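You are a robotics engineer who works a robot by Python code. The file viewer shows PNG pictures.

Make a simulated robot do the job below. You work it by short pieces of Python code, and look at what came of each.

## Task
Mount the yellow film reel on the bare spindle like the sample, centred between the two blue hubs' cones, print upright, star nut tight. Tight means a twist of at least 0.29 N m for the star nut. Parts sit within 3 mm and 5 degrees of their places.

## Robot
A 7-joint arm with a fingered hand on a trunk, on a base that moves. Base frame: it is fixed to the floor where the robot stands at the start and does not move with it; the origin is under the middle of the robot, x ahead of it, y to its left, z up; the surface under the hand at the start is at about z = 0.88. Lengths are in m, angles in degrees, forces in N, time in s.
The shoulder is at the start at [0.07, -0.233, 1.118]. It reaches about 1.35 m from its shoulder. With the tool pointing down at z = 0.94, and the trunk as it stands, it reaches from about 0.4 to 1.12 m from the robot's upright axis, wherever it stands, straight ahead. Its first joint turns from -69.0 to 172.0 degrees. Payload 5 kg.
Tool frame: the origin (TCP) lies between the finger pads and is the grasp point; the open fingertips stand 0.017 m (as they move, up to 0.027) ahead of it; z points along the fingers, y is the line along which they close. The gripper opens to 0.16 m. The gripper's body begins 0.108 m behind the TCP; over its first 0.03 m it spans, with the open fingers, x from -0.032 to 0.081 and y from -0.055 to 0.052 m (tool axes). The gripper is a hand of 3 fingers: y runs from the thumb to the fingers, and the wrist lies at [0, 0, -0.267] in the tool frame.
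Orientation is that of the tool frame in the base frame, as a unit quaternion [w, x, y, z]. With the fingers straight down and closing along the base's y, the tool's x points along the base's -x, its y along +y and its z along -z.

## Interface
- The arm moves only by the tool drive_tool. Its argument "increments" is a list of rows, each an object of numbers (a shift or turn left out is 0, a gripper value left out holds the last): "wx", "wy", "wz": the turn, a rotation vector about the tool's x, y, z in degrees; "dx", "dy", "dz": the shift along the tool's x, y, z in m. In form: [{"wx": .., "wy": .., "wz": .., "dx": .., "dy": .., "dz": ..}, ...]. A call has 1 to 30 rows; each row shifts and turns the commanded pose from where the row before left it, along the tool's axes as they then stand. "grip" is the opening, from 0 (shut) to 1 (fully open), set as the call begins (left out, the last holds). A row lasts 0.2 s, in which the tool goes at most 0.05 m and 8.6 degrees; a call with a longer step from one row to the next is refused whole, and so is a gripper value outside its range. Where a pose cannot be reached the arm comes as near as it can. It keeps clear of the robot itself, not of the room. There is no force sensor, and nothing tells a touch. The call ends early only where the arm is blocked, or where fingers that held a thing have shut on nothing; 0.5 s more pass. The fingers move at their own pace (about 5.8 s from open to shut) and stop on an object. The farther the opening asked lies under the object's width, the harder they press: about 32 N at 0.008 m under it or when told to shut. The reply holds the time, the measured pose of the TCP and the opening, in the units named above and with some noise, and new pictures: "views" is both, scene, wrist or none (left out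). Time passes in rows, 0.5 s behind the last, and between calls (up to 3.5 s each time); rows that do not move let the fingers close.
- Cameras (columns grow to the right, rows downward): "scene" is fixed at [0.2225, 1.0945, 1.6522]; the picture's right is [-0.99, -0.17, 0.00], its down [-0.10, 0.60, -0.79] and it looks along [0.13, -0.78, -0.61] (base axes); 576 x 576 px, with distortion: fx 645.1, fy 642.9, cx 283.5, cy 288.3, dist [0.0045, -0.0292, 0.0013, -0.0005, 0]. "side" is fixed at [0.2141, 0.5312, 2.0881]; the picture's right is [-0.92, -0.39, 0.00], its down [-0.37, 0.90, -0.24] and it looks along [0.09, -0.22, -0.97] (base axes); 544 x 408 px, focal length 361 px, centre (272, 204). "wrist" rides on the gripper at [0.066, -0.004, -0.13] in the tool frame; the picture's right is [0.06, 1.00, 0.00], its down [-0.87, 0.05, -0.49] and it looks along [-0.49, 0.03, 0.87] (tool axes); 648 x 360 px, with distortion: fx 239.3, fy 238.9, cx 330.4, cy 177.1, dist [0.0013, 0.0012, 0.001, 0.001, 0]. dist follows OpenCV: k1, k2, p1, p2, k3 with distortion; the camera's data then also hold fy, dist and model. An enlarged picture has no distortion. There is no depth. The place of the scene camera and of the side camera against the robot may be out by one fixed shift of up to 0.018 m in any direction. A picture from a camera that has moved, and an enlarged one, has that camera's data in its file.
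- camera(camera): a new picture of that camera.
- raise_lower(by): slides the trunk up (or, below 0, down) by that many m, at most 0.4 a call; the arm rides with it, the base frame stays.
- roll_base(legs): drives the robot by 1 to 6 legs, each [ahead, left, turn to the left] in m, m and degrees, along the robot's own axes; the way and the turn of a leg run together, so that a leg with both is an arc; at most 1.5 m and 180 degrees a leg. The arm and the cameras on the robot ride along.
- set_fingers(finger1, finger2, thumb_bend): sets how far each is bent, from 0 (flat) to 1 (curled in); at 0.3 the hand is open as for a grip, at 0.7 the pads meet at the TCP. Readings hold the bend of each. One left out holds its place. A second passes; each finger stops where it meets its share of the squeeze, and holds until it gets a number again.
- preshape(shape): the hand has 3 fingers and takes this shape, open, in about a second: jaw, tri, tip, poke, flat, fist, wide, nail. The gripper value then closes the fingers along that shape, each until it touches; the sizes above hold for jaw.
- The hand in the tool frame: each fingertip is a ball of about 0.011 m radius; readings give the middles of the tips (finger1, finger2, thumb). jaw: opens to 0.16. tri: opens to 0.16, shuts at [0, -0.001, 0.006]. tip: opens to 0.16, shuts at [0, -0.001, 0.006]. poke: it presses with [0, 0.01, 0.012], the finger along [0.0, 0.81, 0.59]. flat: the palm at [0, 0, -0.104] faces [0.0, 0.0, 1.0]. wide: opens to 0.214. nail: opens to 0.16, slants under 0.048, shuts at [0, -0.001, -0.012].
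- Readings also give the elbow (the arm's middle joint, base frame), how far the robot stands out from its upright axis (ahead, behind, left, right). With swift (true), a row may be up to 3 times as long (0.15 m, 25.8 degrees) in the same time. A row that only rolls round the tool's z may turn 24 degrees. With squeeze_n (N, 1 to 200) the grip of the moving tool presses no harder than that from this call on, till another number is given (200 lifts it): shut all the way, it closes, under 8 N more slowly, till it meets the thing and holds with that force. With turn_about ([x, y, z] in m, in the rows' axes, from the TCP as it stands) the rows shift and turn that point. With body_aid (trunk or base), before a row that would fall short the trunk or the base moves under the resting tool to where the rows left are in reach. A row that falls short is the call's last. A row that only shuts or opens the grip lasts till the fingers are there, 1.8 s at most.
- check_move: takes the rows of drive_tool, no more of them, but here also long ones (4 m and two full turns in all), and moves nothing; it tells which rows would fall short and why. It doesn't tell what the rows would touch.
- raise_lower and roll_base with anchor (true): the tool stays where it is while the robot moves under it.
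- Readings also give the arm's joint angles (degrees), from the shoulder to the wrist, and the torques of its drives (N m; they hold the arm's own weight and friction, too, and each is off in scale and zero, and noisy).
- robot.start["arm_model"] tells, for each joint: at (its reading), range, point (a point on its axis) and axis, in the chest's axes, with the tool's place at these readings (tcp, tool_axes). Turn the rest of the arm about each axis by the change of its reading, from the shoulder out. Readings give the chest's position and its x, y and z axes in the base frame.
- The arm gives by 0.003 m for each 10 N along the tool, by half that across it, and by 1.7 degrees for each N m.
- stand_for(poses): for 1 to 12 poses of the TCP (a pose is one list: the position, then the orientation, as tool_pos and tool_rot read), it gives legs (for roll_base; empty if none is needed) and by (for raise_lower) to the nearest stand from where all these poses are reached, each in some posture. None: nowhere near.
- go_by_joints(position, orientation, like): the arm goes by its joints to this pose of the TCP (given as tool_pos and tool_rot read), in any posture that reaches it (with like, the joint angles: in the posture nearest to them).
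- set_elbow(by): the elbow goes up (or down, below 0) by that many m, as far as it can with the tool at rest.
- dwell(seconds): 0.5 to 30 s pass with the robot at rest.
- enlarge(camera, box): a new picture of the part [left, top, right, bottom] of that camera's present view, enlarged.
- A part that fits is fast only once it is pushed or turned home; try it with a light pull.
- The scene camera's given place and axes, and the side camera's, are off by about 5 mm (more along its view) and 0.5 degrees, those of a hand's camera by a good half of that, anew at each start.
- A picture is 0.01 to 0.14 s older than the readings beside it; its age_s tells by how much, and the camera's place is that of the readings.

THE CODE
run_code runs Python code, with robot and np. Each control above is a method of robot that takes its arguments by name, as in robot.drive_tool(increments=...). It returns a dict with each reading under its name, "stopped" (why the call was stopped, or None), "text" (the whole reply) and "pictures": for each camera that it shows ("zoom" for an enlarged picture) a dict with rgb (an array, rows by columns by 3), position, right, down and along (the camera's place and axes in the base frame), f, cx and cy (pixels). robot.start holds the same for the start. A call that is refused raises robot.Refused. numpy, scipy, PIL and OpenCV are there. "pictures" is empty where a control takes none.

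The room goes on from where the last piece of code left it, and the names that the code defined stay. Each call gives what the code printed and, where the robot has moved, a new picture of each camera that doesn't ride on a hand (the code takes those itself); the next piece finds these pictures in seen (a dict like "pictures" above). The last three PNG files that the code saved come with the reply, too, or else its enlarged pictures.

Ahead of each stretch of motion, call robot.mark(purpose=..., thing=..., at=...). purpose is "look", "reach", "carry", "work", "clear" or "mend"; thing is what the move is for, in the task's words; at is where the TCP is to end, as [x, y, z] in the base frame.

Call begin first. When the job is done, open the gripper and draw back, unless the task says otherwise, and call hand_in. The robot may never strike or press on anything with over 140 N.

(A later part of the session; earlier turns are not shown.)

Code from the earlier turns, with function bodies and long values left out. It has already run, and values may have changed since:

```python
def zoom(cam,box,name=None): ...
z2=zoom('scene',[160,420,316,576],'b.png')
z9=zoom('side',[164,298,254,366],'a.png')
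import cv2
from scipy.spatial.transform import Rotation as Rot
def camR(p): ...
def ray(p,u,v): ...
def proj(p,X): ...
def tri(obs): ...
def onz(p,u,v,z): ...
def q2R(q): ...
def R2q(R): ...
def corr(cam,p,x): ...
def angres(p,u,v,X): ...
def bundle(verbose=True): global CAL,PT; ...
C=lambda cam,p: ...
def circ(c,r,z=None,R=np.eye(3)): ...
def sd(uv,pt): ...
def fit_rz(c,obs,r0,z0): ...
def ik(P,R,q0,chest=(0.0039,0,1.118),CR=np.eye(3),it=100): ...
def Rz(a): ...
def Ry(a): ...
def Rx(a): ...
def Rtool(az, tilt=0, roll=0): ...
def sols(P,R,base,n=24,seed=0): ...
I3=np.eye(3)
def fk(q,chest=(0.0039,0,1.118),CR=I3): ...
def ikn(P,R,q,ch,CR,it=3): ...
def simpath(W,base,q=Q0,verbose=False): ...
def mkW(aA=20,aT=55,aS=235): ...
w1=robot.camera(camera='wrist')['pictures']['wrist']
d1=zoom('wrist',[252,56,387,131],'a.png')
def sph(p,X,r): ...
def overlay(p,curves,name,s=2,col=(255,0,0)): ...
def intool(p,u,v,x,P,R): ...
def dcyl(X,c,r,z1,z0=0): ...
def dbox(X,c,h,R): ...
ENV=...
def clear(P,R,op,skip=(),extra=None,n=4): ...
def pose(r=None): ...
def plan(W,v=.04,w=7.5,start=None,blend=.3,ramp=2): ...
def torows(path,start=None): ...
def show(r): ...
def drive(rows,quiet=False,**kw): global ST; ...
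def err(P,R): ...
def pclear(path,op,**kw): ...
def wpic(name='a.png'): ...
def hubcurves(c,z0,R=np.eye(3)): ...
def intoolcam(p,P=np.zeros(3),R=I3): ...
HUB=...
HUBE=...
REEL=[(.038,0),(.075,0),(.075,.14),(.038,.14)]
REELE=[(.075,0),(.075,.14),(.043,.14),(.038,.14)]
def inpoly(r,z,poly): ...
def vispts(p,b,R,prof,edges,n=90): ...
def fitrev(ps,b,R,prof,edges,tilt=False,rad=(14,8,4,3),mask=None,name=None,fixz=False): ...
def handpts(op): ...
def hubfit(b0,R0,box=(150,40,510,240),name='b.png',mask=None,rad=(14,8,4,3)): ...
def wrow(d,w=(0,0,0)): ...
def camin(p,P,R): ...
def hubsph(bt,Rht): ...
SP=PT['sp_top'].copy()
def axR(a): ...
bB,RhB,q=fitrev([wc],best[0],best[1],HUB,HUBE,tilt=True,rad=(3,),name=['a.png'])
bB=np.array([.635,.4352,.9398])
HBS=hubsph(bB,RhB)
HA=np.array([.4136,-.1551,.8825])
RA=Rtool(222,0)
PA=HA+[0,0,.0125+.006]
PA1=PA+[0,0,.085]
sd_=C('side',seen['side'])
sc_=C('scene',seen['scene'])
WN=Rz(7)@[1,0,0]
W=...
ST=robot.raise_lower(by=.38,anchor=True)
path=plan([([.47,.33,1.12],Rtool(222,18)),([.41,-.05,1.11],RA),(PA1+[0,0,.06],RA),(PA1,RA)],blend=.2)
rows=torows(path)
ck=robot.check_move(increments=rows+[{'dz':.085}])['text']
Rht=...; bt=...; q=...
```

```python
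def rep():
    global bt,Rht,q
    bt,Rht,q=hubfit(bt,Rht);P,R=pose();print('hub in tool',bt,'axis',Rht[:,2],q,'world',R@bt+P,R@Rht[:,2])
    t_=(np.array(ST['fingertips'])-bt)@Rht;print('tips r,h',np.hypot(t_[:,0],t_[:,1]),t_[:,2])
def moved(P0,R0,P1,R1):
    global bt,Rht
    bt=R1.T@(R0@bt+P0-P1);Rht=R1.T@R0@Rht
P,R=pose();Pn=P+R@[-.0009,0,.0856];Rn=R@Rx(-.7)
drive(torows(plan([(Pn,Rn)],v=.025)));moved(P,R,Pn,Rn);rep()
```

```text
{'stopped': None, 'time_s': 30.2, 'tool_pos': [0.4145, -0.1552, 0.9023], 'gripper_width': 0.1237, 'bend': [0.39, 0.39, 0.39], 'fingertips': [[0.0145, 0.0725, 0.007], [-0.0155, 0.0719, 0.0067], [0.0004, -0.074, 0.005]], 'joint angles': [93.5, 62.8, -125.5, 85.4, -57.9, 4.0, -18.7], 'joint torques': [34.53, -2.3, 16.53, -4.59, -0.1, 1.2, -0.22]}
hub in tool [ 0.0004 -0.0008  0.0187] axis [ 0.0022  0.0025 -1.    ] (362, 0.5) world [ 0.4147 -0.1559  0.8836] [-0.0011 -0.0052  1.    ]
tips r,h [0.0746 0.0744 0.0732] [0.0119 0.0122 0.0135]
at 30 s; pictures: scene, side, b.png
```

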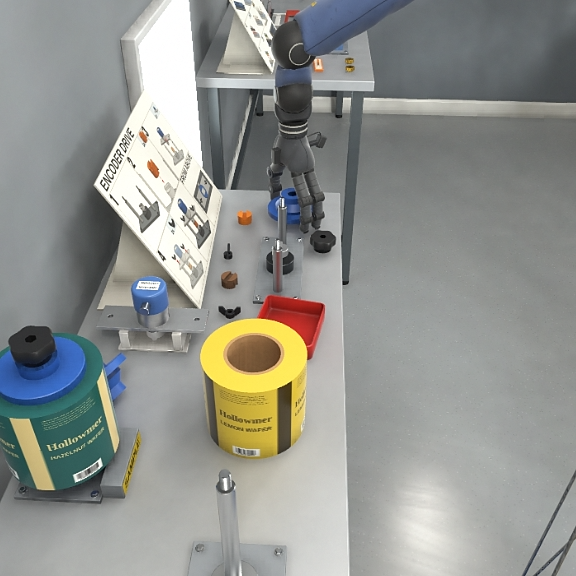

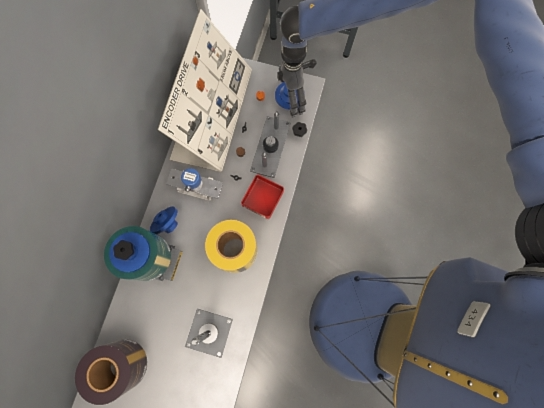

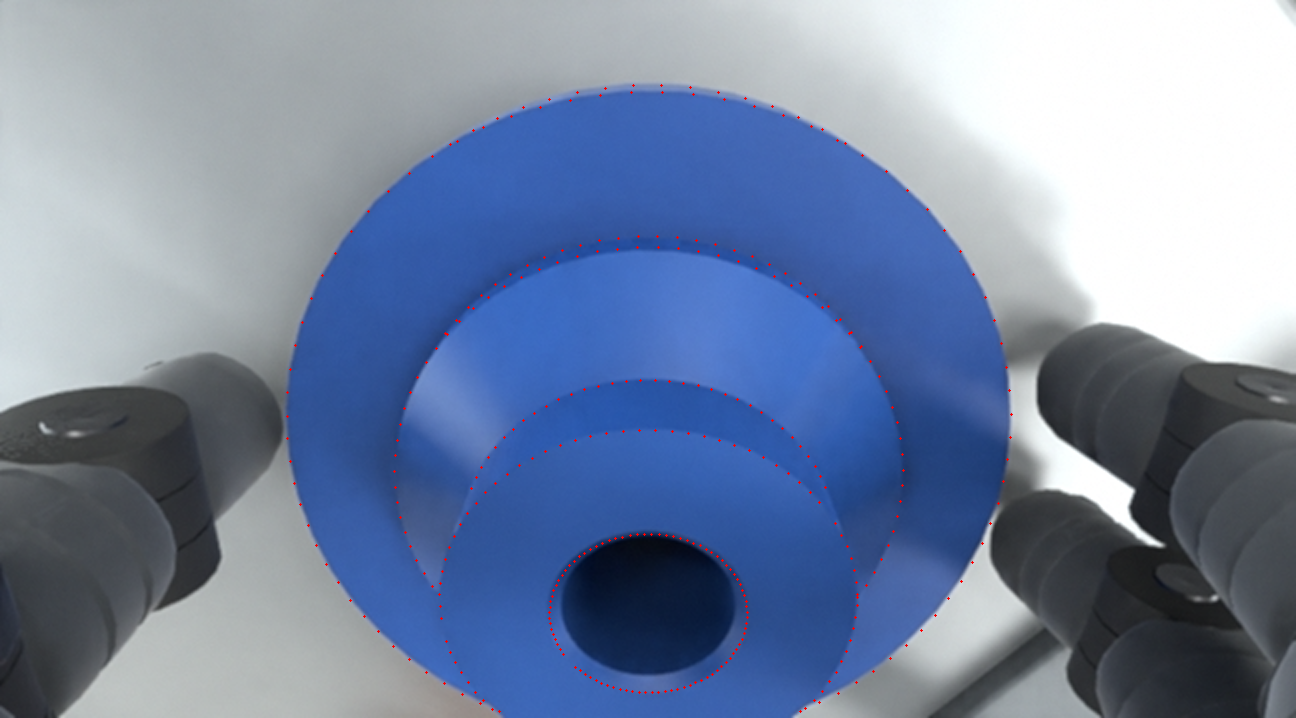

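```python
drive([{'dz':.0005},{},{},{},{},{}],grip=0.45,squeeze_n=20);rep()
robot.mark(purpose='carry',thing='lower blue hub',at=[.34,.708,.925])
drive([{'dz':-.003},{'dz':-.004},{'dz':-.003}]);rep()
g=zoom('scene',[244,160,340,256],'a.png')
```

```text
{'stopped': None, 'time_s': 32.1, 'tool_pos': [0.4143, -0.1557, 0.9018], 'gripper_width': 0.0957, 'bend': [0.47, 0.47, 0.45], 'fingertips': [[0.015, 0.0574, 0.0073], [-0.0157, 0.0567, 0.0076], [-0.0003, -0.0653, 0.0045]], 'joint angles': [93.5, 62.8, -125.5, 85.3, -57.9, 4.1, -18.8], 'joint torques': [34.48, -2.14, 17.11, -4.47, -0.43, 1.42, -0.22]}
hub in tool [-0.0002 -0.0027  0.0182] axis [ 0.0011  0.0043 -1.    ] (352, 0.56) world [ 0.4161 -0.1575  0.8836] [ 0.0021 -0.0017  1.    ]
tips r,h [0.0619 0.0613 0.0627] [0.0111 0.0108 0.0134]
{'stopped': None, 'time_s': 33.0, 'tool_pos': [0.4146, -0.1546, 0.9125], 'gripper_width': 0.0957, 'bend': [0.47, 0.47, 0.45], 'fingertips': [[0.015, 0.0574, 0.0073], [-0.0157, 0.0567, 0.0076], [-0.0003, -0.0653, 0.0045]], 'joint angles': [94.3, 63.1, -125.1, 85.8, -58.9, 4.1, -18.8], 'joint torques': [35.32, -2.95, 17.7, -4.63, -0.17, 1.42, -0.26]}
hub in tool [-0.0002 -0.0027  0.0183] axis [ 0.0027  0.0039 -1.    ] (349, 0.55) world [ 0.4164 -0.1563  0.8942] [ 0.002  -0.0049  1.    ]
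tips r,h [0.0619 0.0613 0.0627] [0.0113 0.0109 0.0135]
at 33 s; pictures: scene, side, b.png, a.png
```

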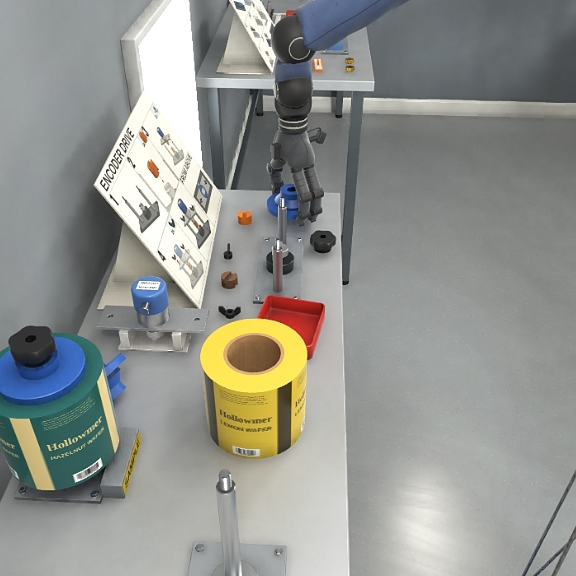

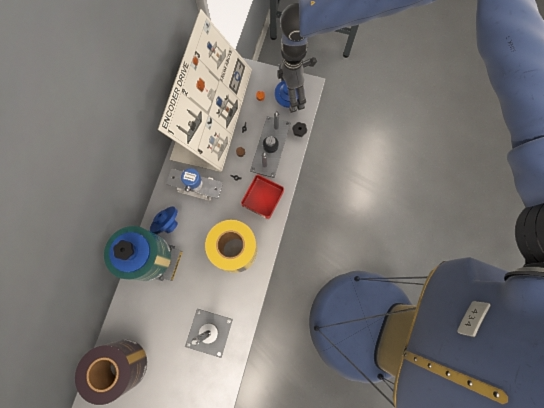

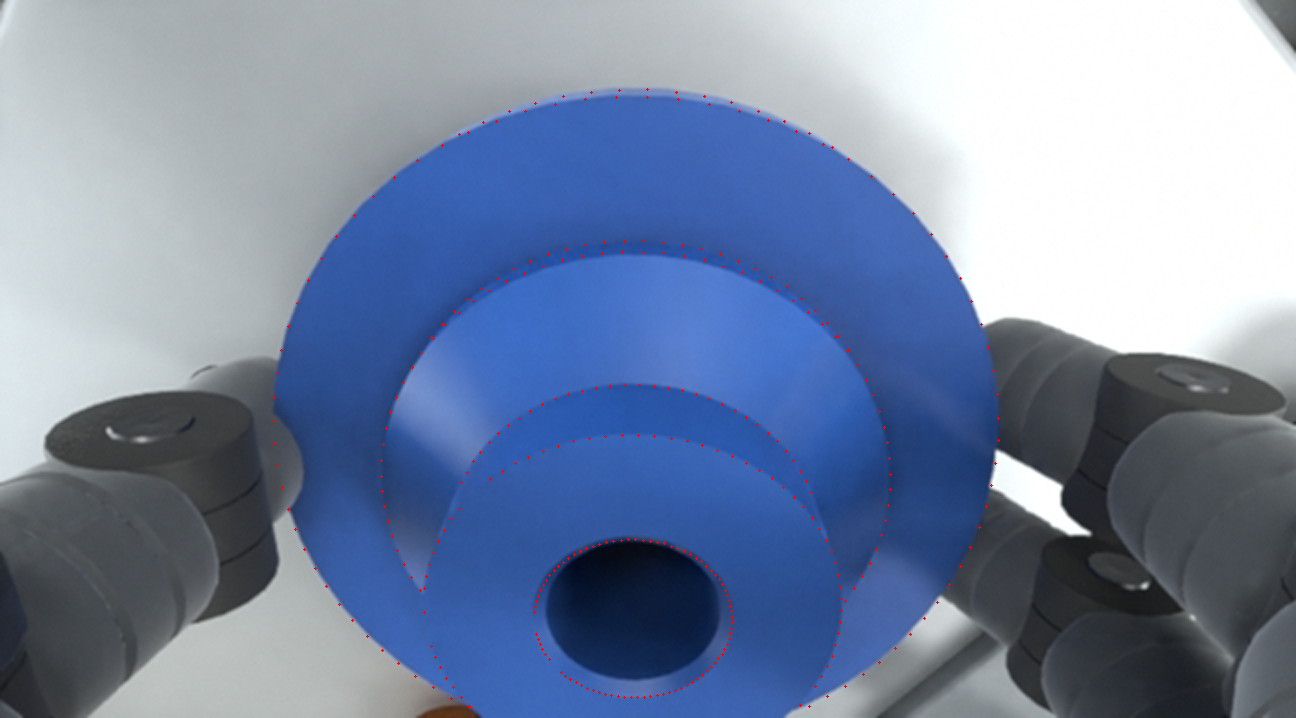

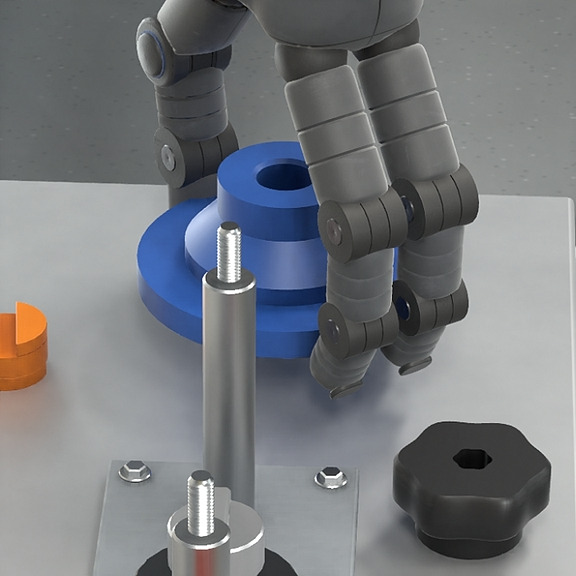

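```python
def level(R,a,target=(0,0,1)):
    v=R@a;ax=np.cross(v,target);return Rot.from_rotvec(ax/np.linalg.norm(ax)*np.arctan2(np.linalg.norm(ax),v@target)).as_matrix()@R
P,R=pose();RS=level(Rtool(235),Rht[:,2]);PS1=SP+[0,0,.02]-RS@bt
path=plan([(P+[0,0,.19],R),([.37,.35,1.18],RS),(PS1+[0,-.02,.025],RS),(PS1,RS)],v=.042,blend=.2);rows=torows(path)
pc=pclear(path,.1,extra=hubsph(bt,Rht));print(len(rows),pc);ck=robot.check_move(increments=rows[:30])['text'];print(ck)
if 'every row' in ck and pc[0][1]>.01:
    drive(rows);err(PS1,RS);rep();w6=wpic();ST6=ST
    k1=zoom('scene',[140,360,320,540],'c.png')
```

```text
28 [('spindle', 0.0215), ('table', 0.0228), ('dpl', 0.0329), ('nut', 0.04), ('org', 0.0417)]
every row is in reach
fingertips at the last pose, as now bent (base frame): [[0.285, 0.729, 1.151], [0.302, 0.754, 1.151], [0.393, 0.671, 1.153]]
{'stopped': None, 'time_s': 39.1, 'tool_pos': [0.3394, 0.7075, 1.1599], 'gripper_width': 0.0956, 'bend': [0.47, 0.47, 0.45], 'fingertips': [[0.015, 0.0574, 0.0073], [-0.0157, 0.0567, 0.0076], [-0.0003, -0.0653, 0.0045]], 'joint angles': [107.2, -1.3, -107.4, 98.8, -69.6, 14.5, 45.5], 'joint torques': [46.16, 6.25, 20.32, -7.67, -0.19, 1.41, -0.17]}
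err mm [ 1.4 -1.7  3.7] deg [ 0.25  0.24 -0.23]
hub in tool [-0.0003 -0.0027  0.0183] axis [ 0.0043  0.0049 -1.    ] (349, 0.5) world [0.3416 0.7063 1.1415] [ 0.0025 -0.005   1.    ]
tips r,h [0.0619 0.0613 0.0627] [0.0114 0.011  0.0135]
at 39 s; pictures: scene, side, b.png, a.png, c.png
```

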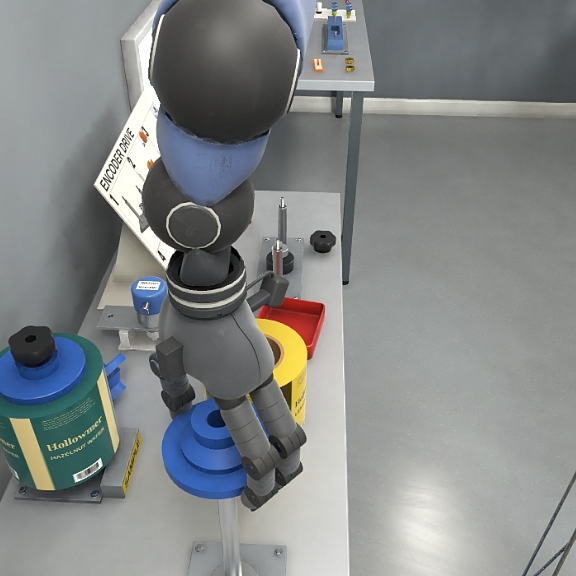

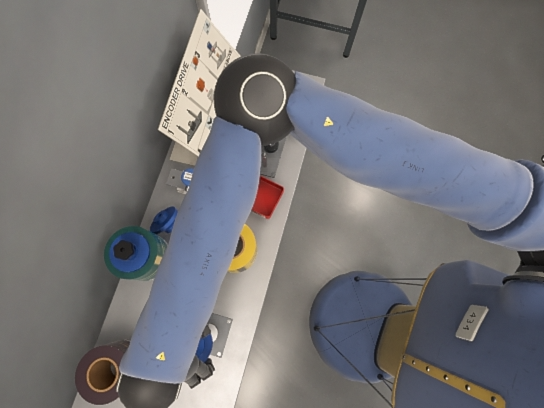

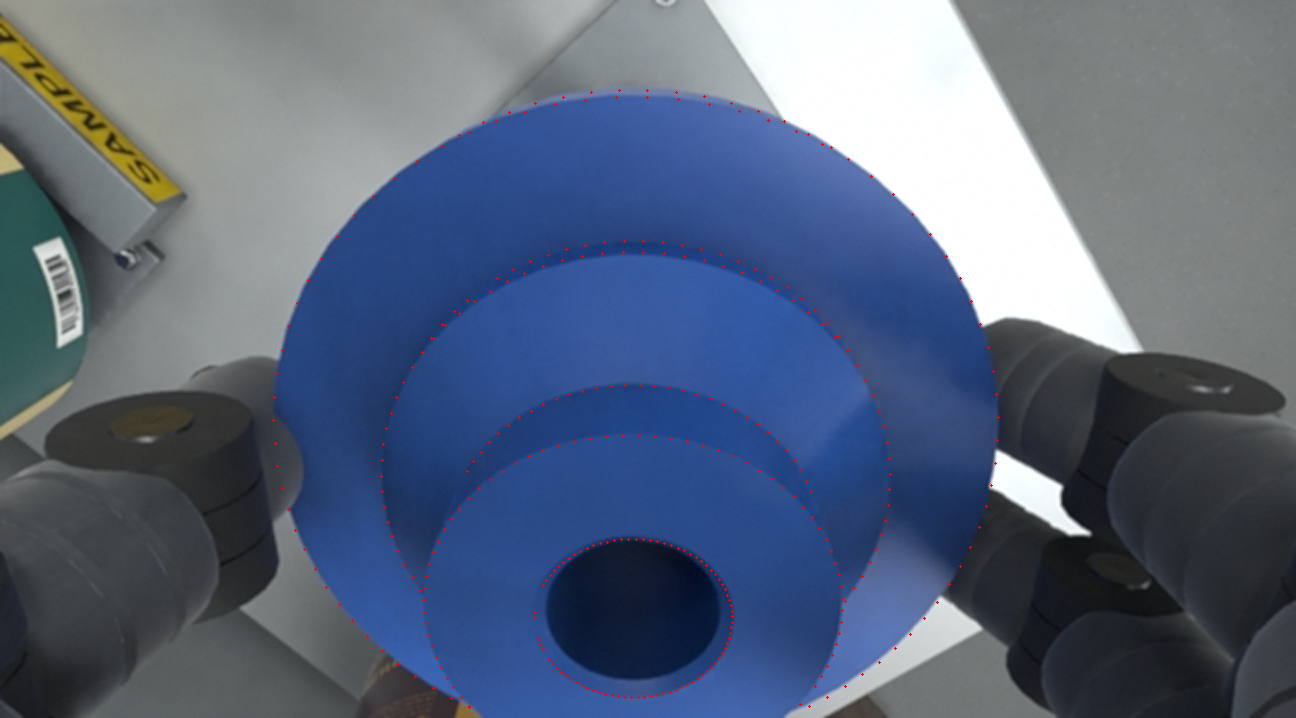

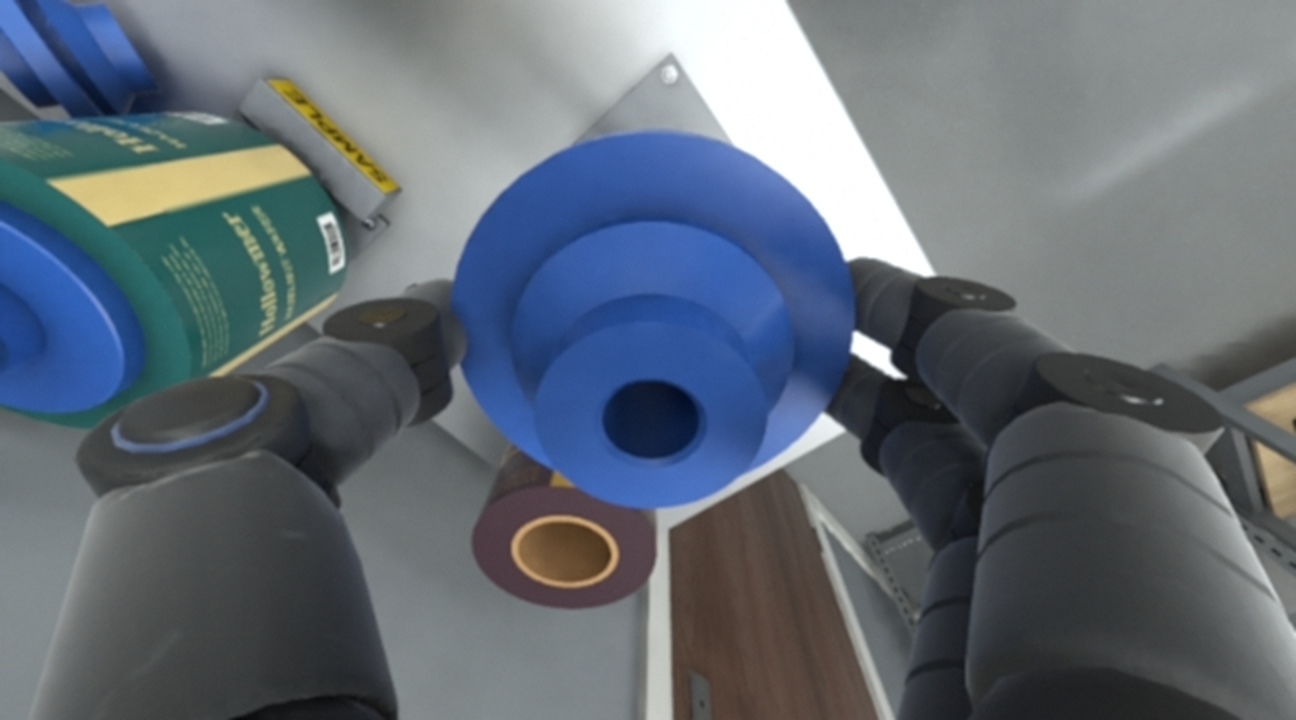

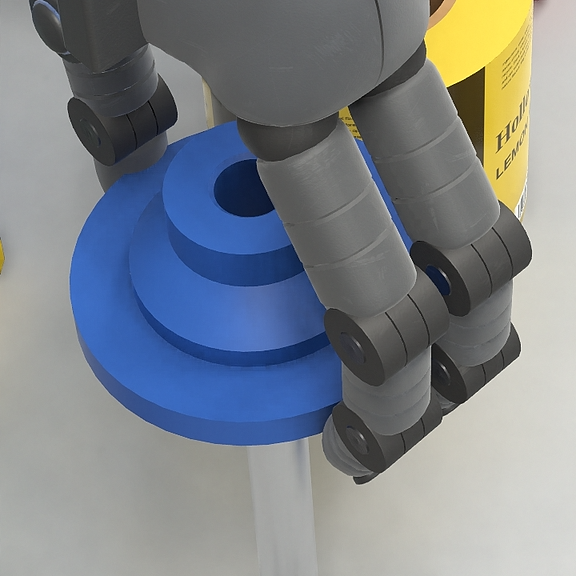

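```python
def bluemask(p,uv,X):
    im=p['rgb'].astype(int);m=((im[...,2]-im[...,0])>35).astype(np.uint8);m=cv2.dilate(m,np.ones((9,9),np.uint8))
    u=np.clip(uv[:,0].astype(int),0,m.shape[1]-1);v=np.clip(uv[:,1].astype(int),0,m.shape[0]-1);return m[v,u]>0
k2=zoom('side',[164,306,254,374]);P,R=pose()
print('wrist',R@bt+P)
o=fitrev([C('scene',k1),C('side',k2)],R@bt+P,I3,HUB,HUBE,rad=(10,6,4,3),mask=bluemask,name=['a.png','b.png']);print('both',o[0],o[2])
o2=fitrev([C('scene',k1),C('side',k2)],o[0],I3,HUB,HUBE,rad=(4,3),tilt=True,mask=bluemask);print('tilt',o2[0],o2[1][:,2],o2[2])
o3=fitrev([C('scene',k1)],o[0],I3,HUB,HUBE,rad=(4,3),mask=bluemask);print('scene',o3[0],o3[2])
print('spindle',SP,(PT['bolt1']+PT['bolt2']+PT['bolt3']+PT['bolt4'])/4)
print('bolt2 by wrist',onz(intoolcam(w6,P,R),669/2,74/2,PT['bolt2'][2]),PT['bolt2'])
```

```text
wrist [0.3416 0.7063 1.1415]
both [0.3415 0.707  1.1393] (371, 0.68)
tilt [0.3413 0.7067 1.1392] [0.0065 0.0023 1.    ] (379, 0.49)
scene [0.3419 0.706  1.138 ] (273, 0.45)
spindle [0.3402 0.7078 1.118 ] [0.3397 0.7084 0.894 ]
bolt2 by wrist [0.2961 0.651  0.8941] [0.2961 0.6527 0.8941]
at 39 s; pictures: a.png, b.png
```

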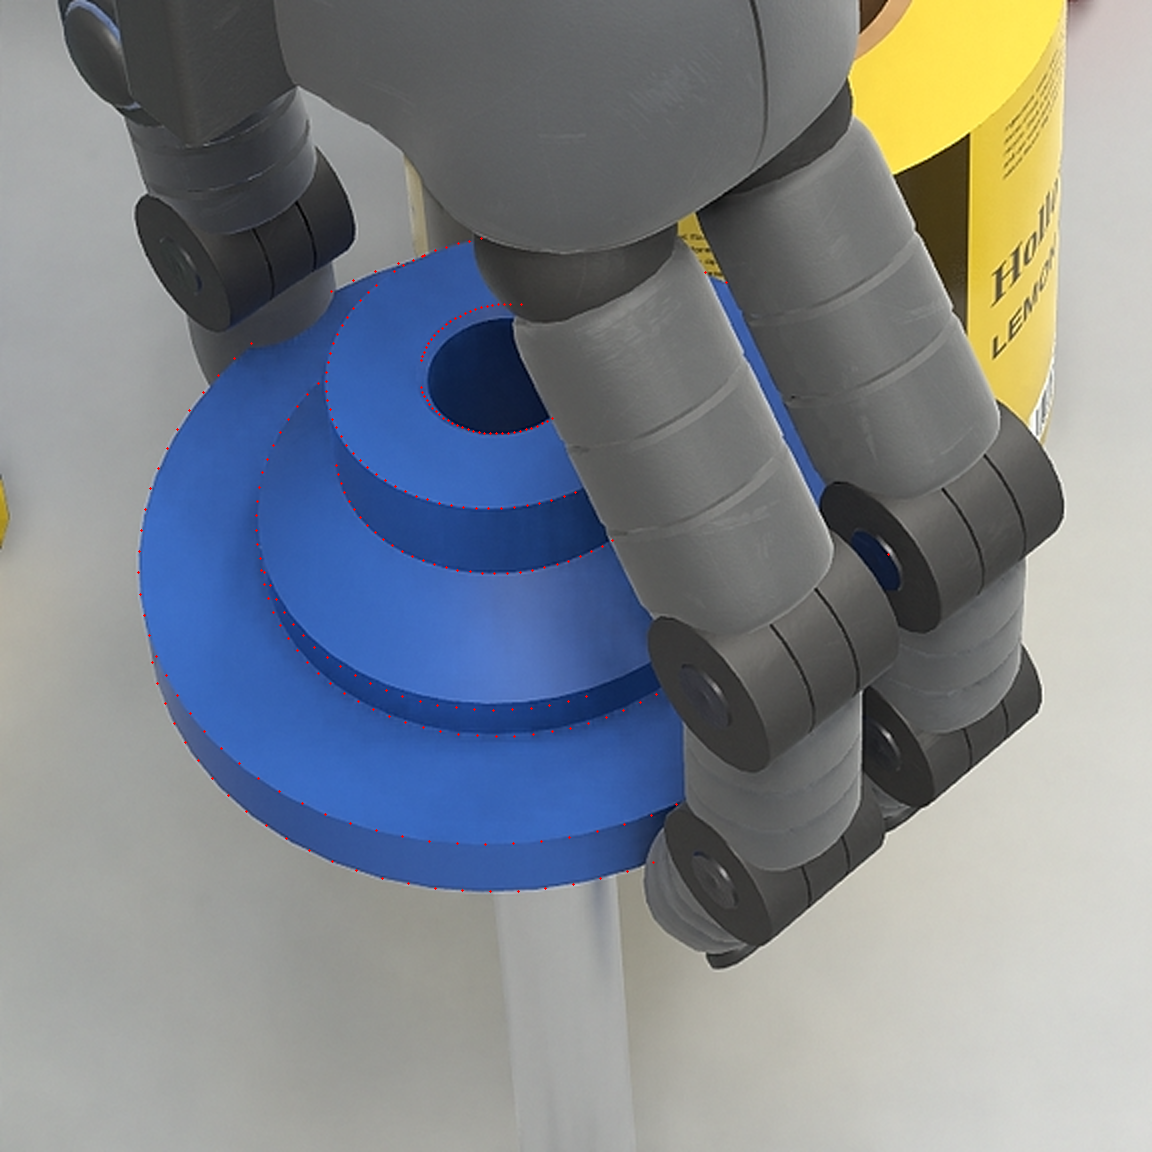

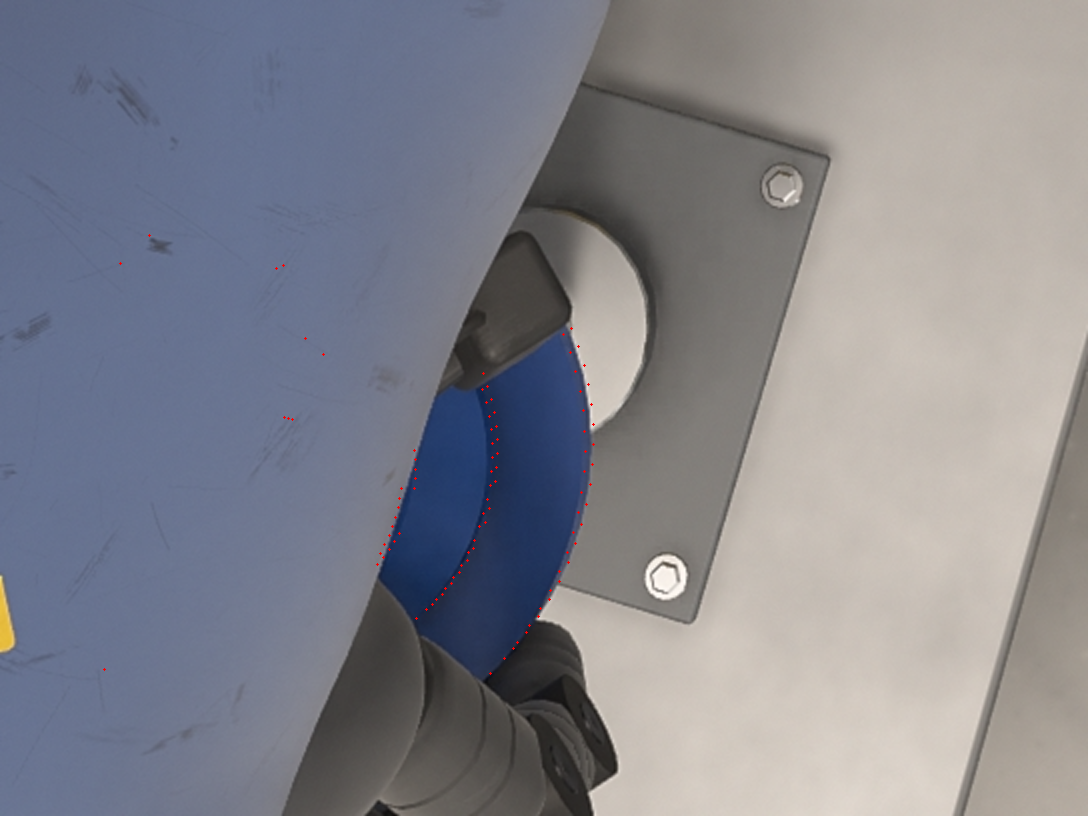

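```python
drive([wrow([-.0007,.0005,-.006],[0,-.1,0]),wrow([-.0006,.0005,-.01],[0,-.1,0])]+[wrow([0,0,-d]) for d in(.01,.008,.005,.004,.004,.004,.003)]);rep()
k1=zoom('scene',[140,390,320,570]);P,R=pose()
o3=fitrev([C('scene',k1)],R@bt+P,I3,HUB,HUBE,rad=(10,6,4,3),tilt=True,mask=bluemask,name=['a.png']);print('scene',o3[0],o3[1][:,2],o3[2])
```

```text
{'stopped': None, 'time_s': 41.1, 'tool_pos': [0.3393, 0.709, 1.1045], 'gripper_width': 0.0956, 'bend': [0.47, 0.47, 0.45], 'fingertips': [[0.015, 0.0574, 0.0073], [-0.0157, 0.0567, 0.0076], [-0.0003, -0.0653, 0.0045]], 'joint angles': [103.4, -2.1, -109.7, 98.0, -67.9, 10.3, 45.2], 'joint torques': [46.79, 4.99, 20.99, -6.53, 0.13, 0.88, -0.17]}
hub in tool [-0.0001 -0.0027  0.0183] axis [-0.002  0.004 -1.   ] (356, 0.5) world [0.3415 0.7078 1.0862] [ 0.0007 -0.0058  1.    ]
tips r,h [0.0619 0.0613 0.0627] [0.0112 0.011  0.0135]
scene [0.3405 0.7079 1.0854] [0.0052 0.0028 1.    ] (271, 0.39)
at 41 s; pictures: scene, side, b.png, a.png
```

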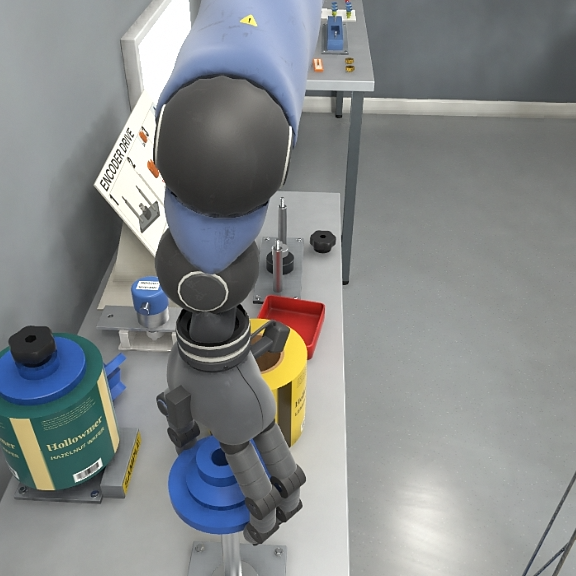

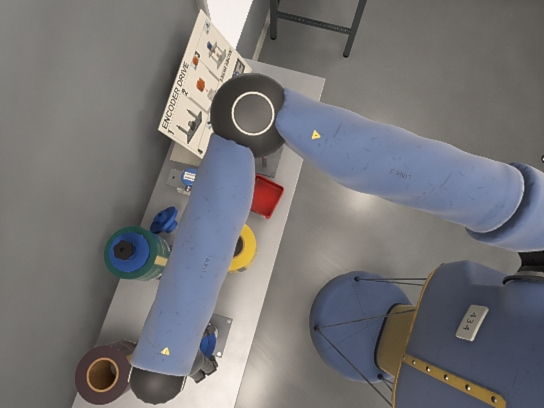

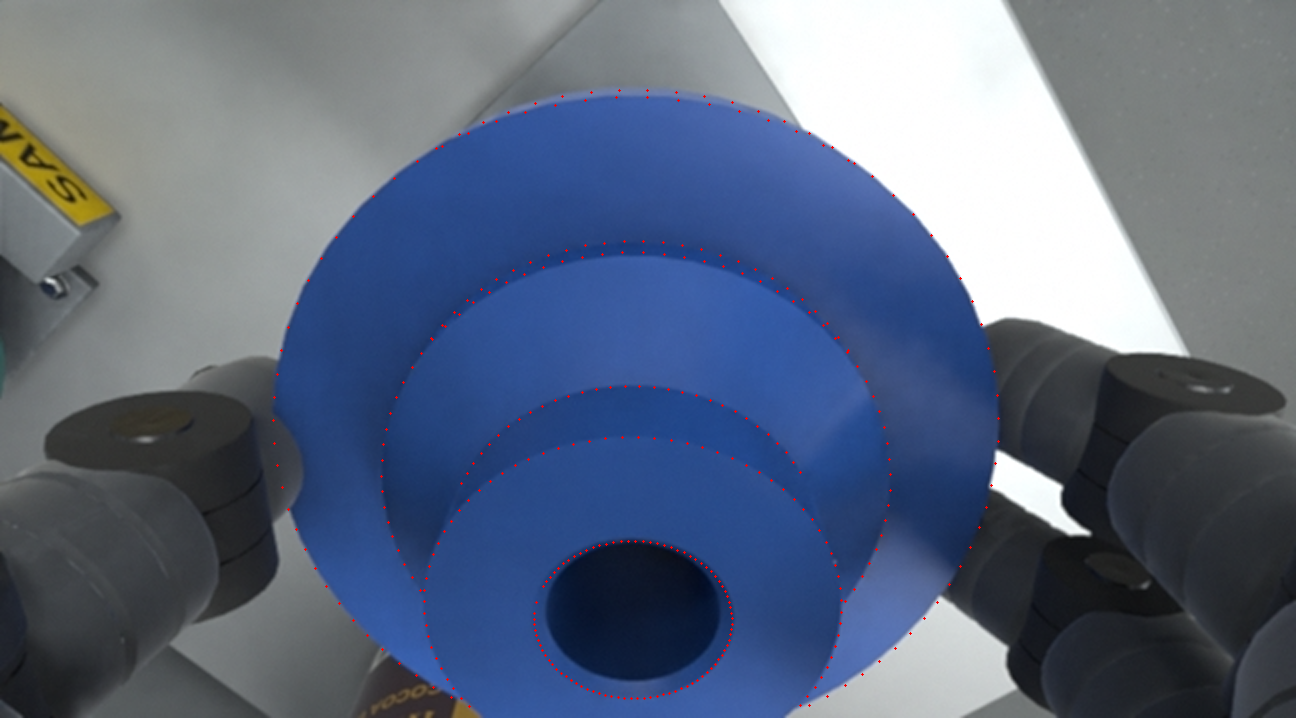

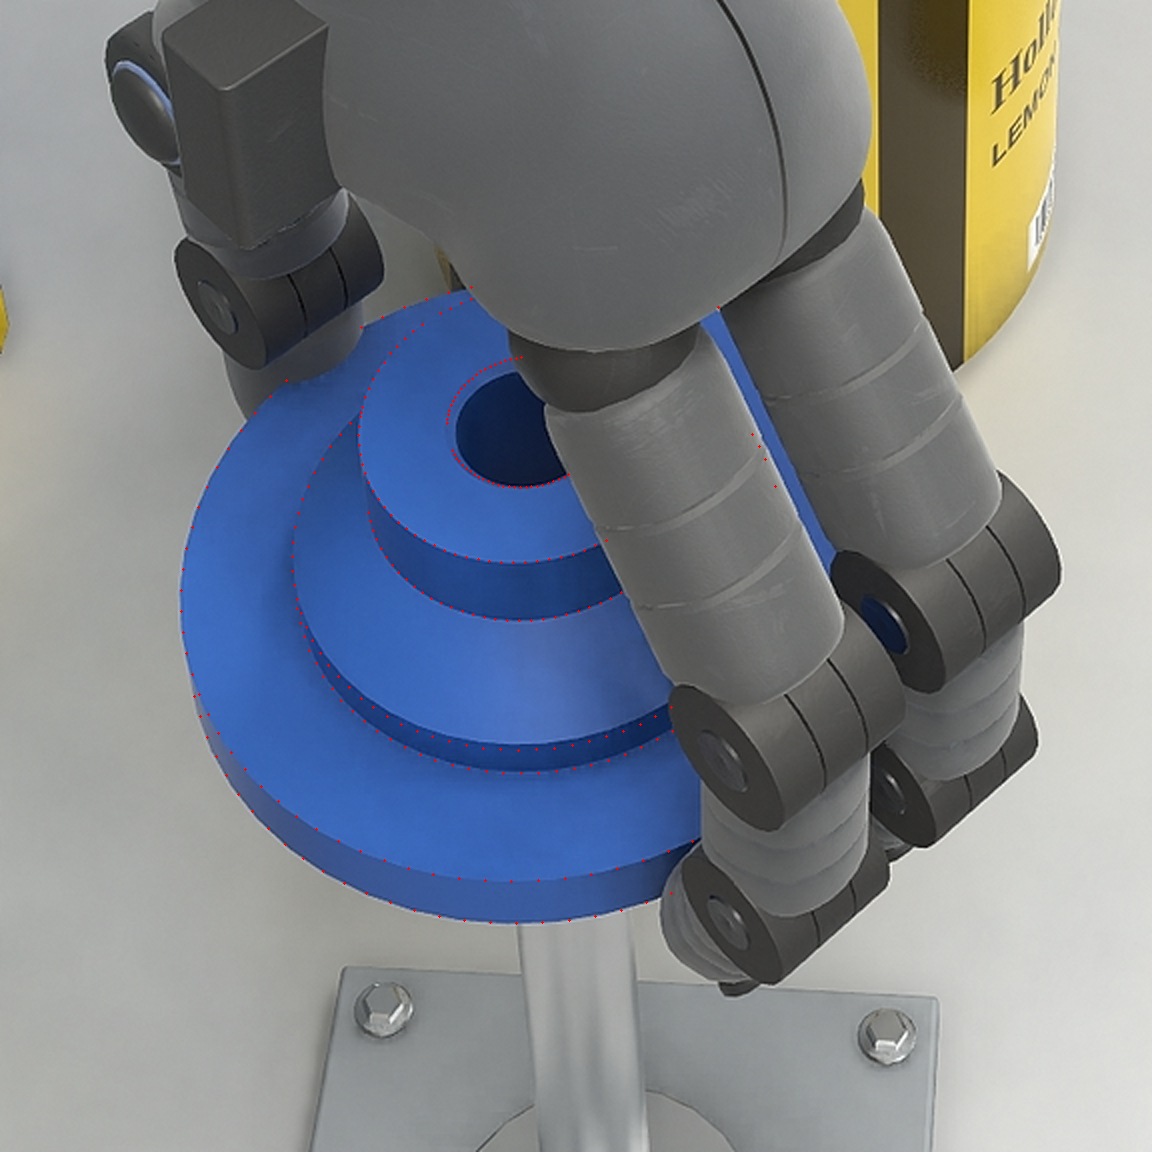

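```python
P,R=pose();piv=np.array([0,0,.0055]);c0=P+R@piv
def hp(dz,tilt):
    Rn=R@Ry(-tilt);return (c0+[0,0,-dz]-Rn@piv,Rn)
path=[hp(d,t) for d,t in[(.008,0),(.02,0),(.034,0),(.046,0),(.052,3),(.055,7),(.057,11),(.059,15),(.061,19),(.063,23),(.065,26),(.067,28)]]
print(pclear(path,.1))
drive(torows(path),squeeze_n=14)
Rht=Ry(-28).T@Rht;bt=Ry(-28).T@(bt-piv)+piv;rep()
k1=zoom('scene',[130,366,340,576],'a.png')
```

```text
[('spindle', 0.0274), ('reel', 0.1294), ('table', 0.1309), ('sample', 0.1486), ('label', 0.1643)]
{'stopped': None, 'time_s': 44.0, 'tool_pos': [0.3381, 0.7059, 1.0382], 'gripper_width': 0.0927, 'bend': [0.49, 0.46, 0.45], 'fingertips': [[0.0149, 0.0519, 0.0051], [-0.015, 0.0579, 0.0059], [-0.0005, -0.0645, 0.0056]], 'joint angles': [95.6, 9.6, -114.0, 113.9, -46.4, -24.5, 42.2], 'joint torques': [42.5, 2.22, 18.84, -1.76, 0.66, 0.55, -0.22]}
hub in tool [ 0.0063 -0.001   0.0135] axis [-0.4664 -0.0373 -0.8838] (249, 0.21) world [0.3395 0.706  1.0233] [ 0.022  -0.026   0.9994]
tips r,h [0.0542 0.0614 0.0631] [0.0014 0.0144 0.0125]
at 44 s; pictures: scene, side, b.png, a.png
```

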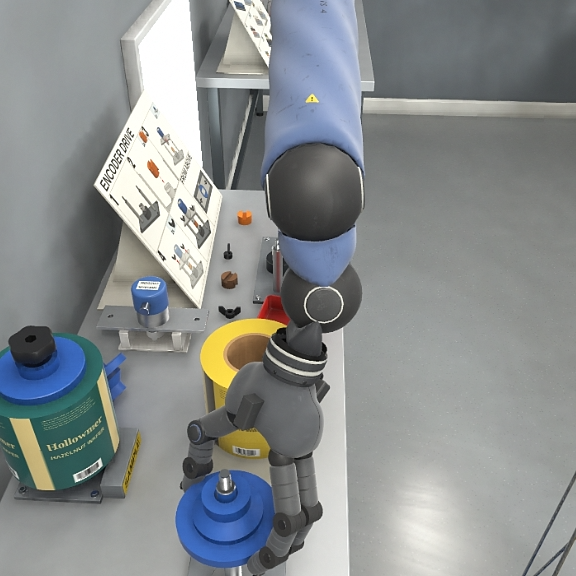

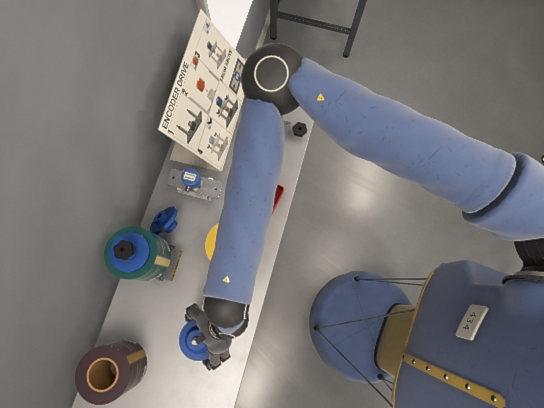

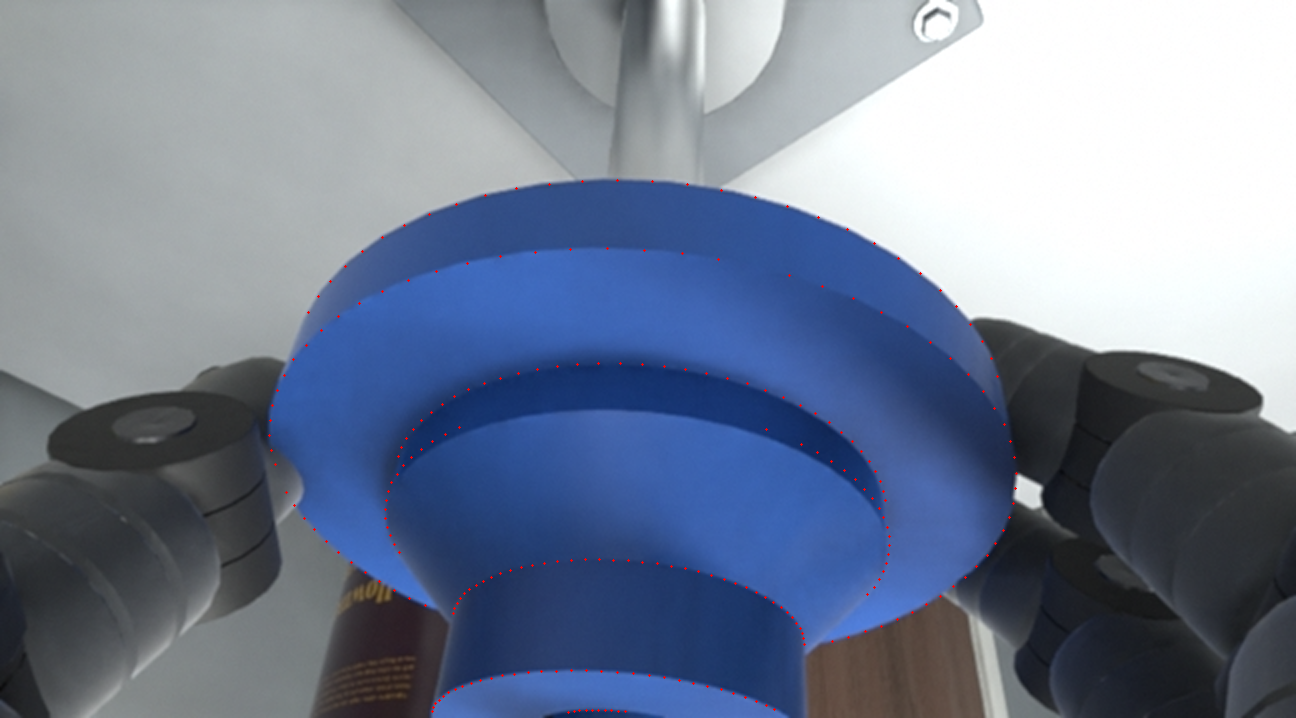

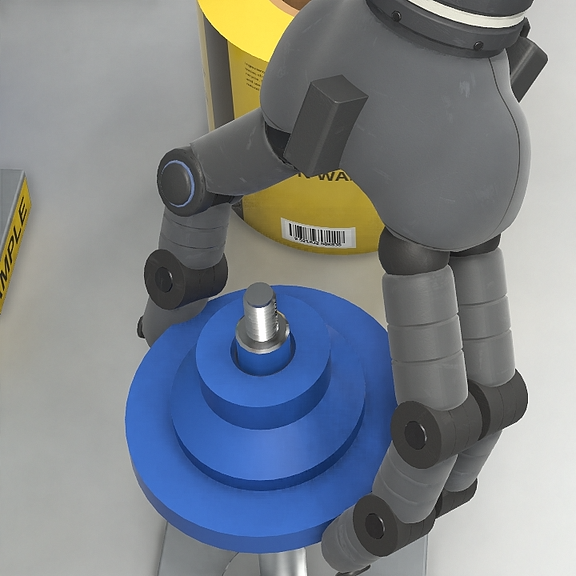

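```python
COL=[(0,-.015),(.03,-.015),(.03,-.001),(.029,0),(0,0)]
o=fitrev([C('side',z9),C('wrist',d1),C('scene',z2)],[.34,.708,.905],I3,COL,[(.029,0)],rad=(4,3,2));print(o[0],o[2])
print([tri([(C('scene',z2),*a),(C('side',z9),*b),(C('wrist',d1),*c)])[0] for a,b,c in[((124,447),(202,64),(221,312)),((467,465),(414,126),(191,62))]])
P,R=pose();hb=R@bt+P
Rn=Rot.from_rotvec(np.radians([-.6,-.5,0])).as_matrix()@R;Pn=np.r_[hb[:2],o[0][2]+.002]-Rn@bt
path=plan([(Pn,Rn)],v=.015);print(len(path),pclear(path,.1))
drive(torows(path));rep();k1=zoom('scene',[130,366,340,576],'a.png');k2=zoom('side',[164,298,254,366],'c.png')
```

```text
[0.3397 0.7084 0.9058] (186, 0.47)
[array([0.4057, 0.6561, 0.8894]), array([0.2879, 0.6419, 0.8891])]
10 [('spindle', 0.0028), ('table', 0.0153), ('reel', 0.0886), ('label', 0.1189), ('sample', 0.1514)]
{'stopped': None, 'time_s': 46.3, 'tool_pos': [0.338, 0.7075, 0.9224], 'gripper_width': 0.0922, 'bend': [0.49, 0.46, 0.45], 'fingertips': [[0.0149, 0.0519, 0.0051], [-0.015, 0.0579, 0.0059], [-0.0005, -0.0645, 0.0056]], 'joint angles': [87.0, 8.0, -119.8, 107.5, -38.8, -30.1, 33.9], 'joint torques': [41.71, -1.25, 18.48, 2.86, 0.83, 1.98, -0.13]}
hub in tool [ 0.0063 -0.0012  0.0134] axis [-0.4667 -0.0413 -0.8834] (248, 0.21) world [0.3396 0.7073 0.9076] [ 0.0206 -0.0184  0.9996]
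tips r,h [0.0544 0.0617 0.0629] [0.0011 0.0141 0.0127]
at 46 s; pictures: scene, side, b.png, a.png, c.png
```

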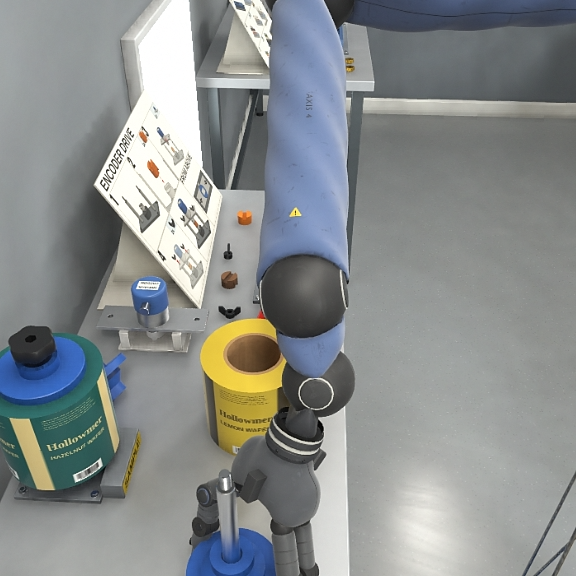

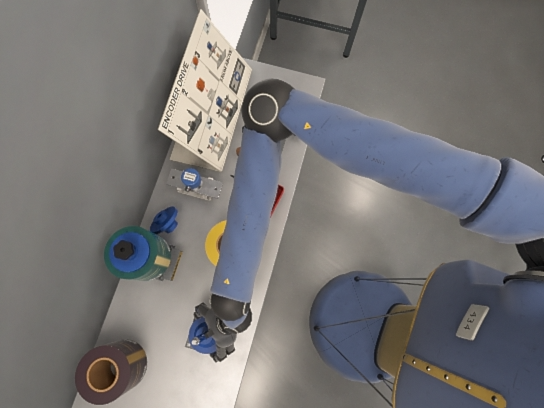

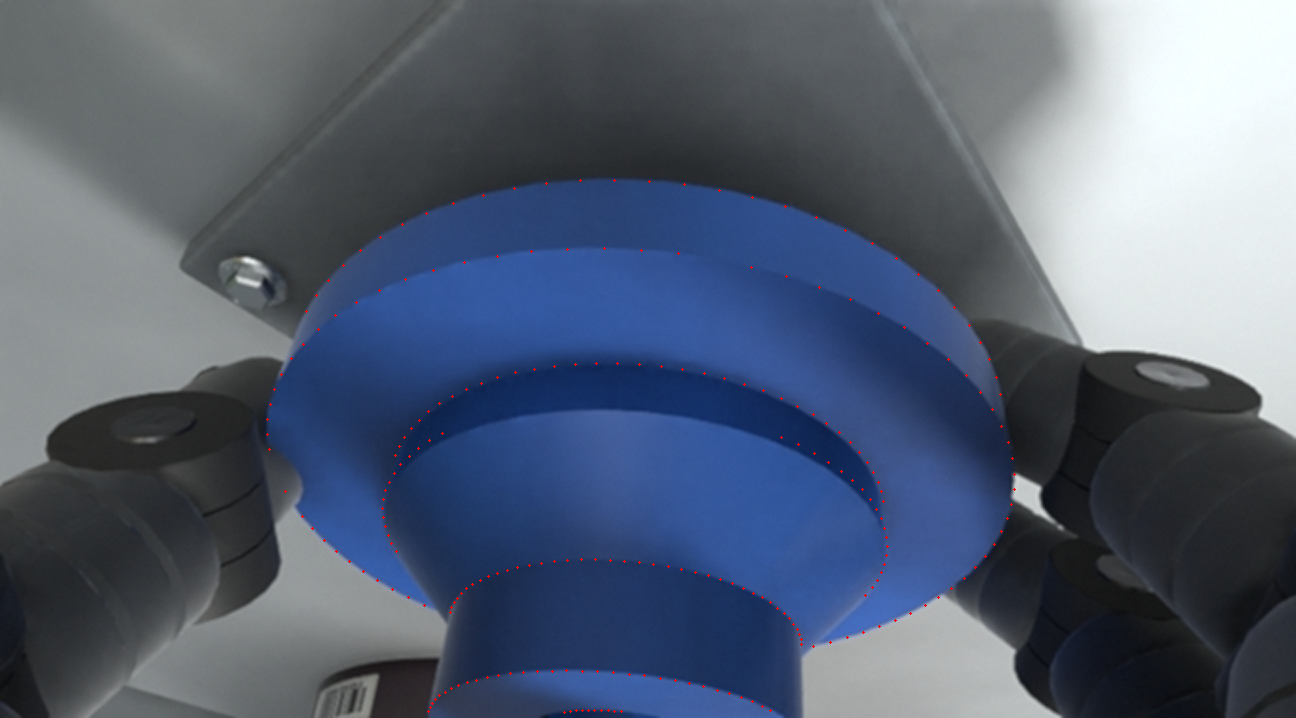

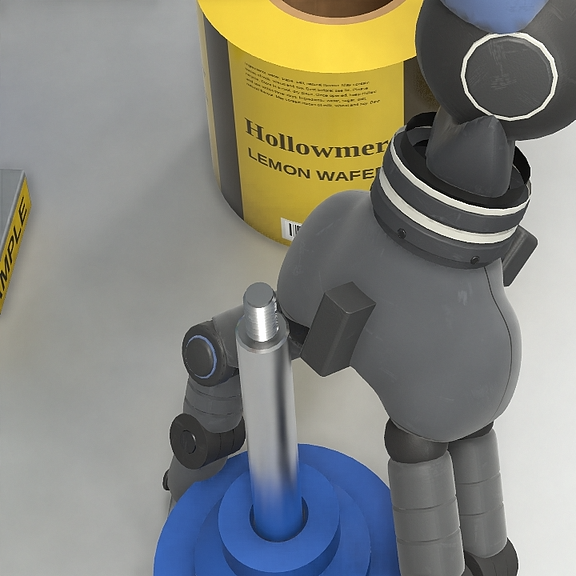

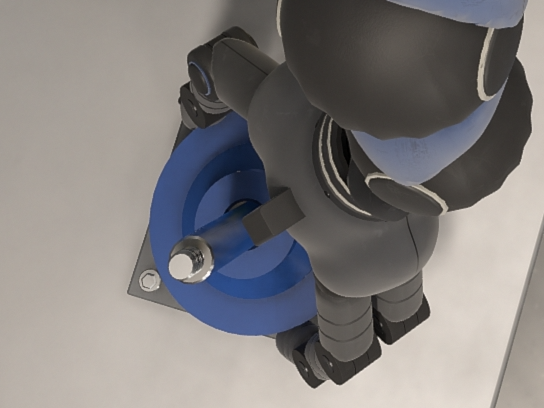

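```python
P,R=pose();RL=np.array([.3709,.4387,.8825]);RR=Rtool(225);PR=RL+[0,0,.14-.014];PR1=PR+[0,0,.06]
robot.mark(purpose='clear',thing='lower blue hub',at=list(map(float,P-R[:,2]*.12)))
ST=robot.preshape(shape='wide');show(ST)
robot.mark(purpose='reach',thing='yellow film reel',at=list(map(float,PR)))
path=plan([(P-R[:,2]*.19,R),(PR1+[-.01,.04,.025],RR),(PR1,RR)],blend=.2);rows=torows(path);pc=pclear(path,.214);print(len(rows),pc)
ck=robot.check_move(increments=rows)['text'];print(ck)
if 'every row' in ck and pc[0][1]>.005:
    drive(rows);err(PR1,RR);P,R=pose();w7=wpic('c.png')
    f=zoom('wrist',[150,10,510,210]);o=fitrev([intoolcam(f,P,R)],RL,I3,REEL,REELE[1:],name=['b.png']);print(o[0],o[2],R.T@(o[0]-P))
    k1=zoom('scene',[160,436,300,576]);k2=zoom('side',[164,298,254,366])
    o2=fitrev([C('scene',k1),C('side',k2)],[.34,.708,.906],I3,HUB,HUBE,rad=(8,4,3),tilt=True,mask=bluemask,name=['x.png','a.png']);print('lower hub',o2[0],o2[1][:,2],o2[2])
```

```text
{'stopped': None, 'time_s': 47.2, 'tool_pos': [0.3367, 0.7083, 0.9223], 'gripper_width': 0.2072, 'bend': [0.11, 0.14, 0.0], 'fingertips': [[0.0146, 0.1149, -0.0091], [-0.0153, 0.1114, -0.0074], [0.0002, -0.1169, -0.0131]], 'joint angles': [86.9, 8.1, -119.8, 107.4, -38.7, -29.9, 33.8], 'joint torques': [42.12, 0.38, 19.18, 0.22, 1.01, 0.7, -0.2]}
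13 [('spindle', 0.0057), ('table', 0.023), ('reel', 0.0469), ('label', 0.0714), ('sample', 0.1065)]
every row is in reach
fingertips at the last pose, as now bent (base frame): [[0.279, 0.509, 1.077], [0.301, 0.529, 1.076], [0.453, 0.356, 1.082]]
{'stopped': None, 'time_s': 50.3, 'tool_pos': [0.3696, 0.4386, 1.0685], 'gripper_width': 0.2135, 'bend': [0.08, 0.08, 0.0], 'fingertips': [[0.0152, 0.1187, -0.0119], [-0.0152, 0.1196, -0.011], [-0.0002, -0.1189, -0.0143]], 'joint angles': [105.5, 22.1, -119.8, 112.5, -62.9, 4.5, 42.6], 'joint torques': [43.73, -0.68, 17.35, -4.16, -0.31, 1.18, -0.23]}
err mm [-1.3 -0.1  0. ] deg [0.06 0.15 0.18]
[0.3708 0.4376 0.8822] (254, 0.01) [-0.0004 -0.0021  0.1862]
lower hub [0.339  0.7088 0.9057] [ 0.001  -0.0017  1.    ] (676, 0.47)
at 50 s; pictures: scene, side, b.png, x.png, a.png
```

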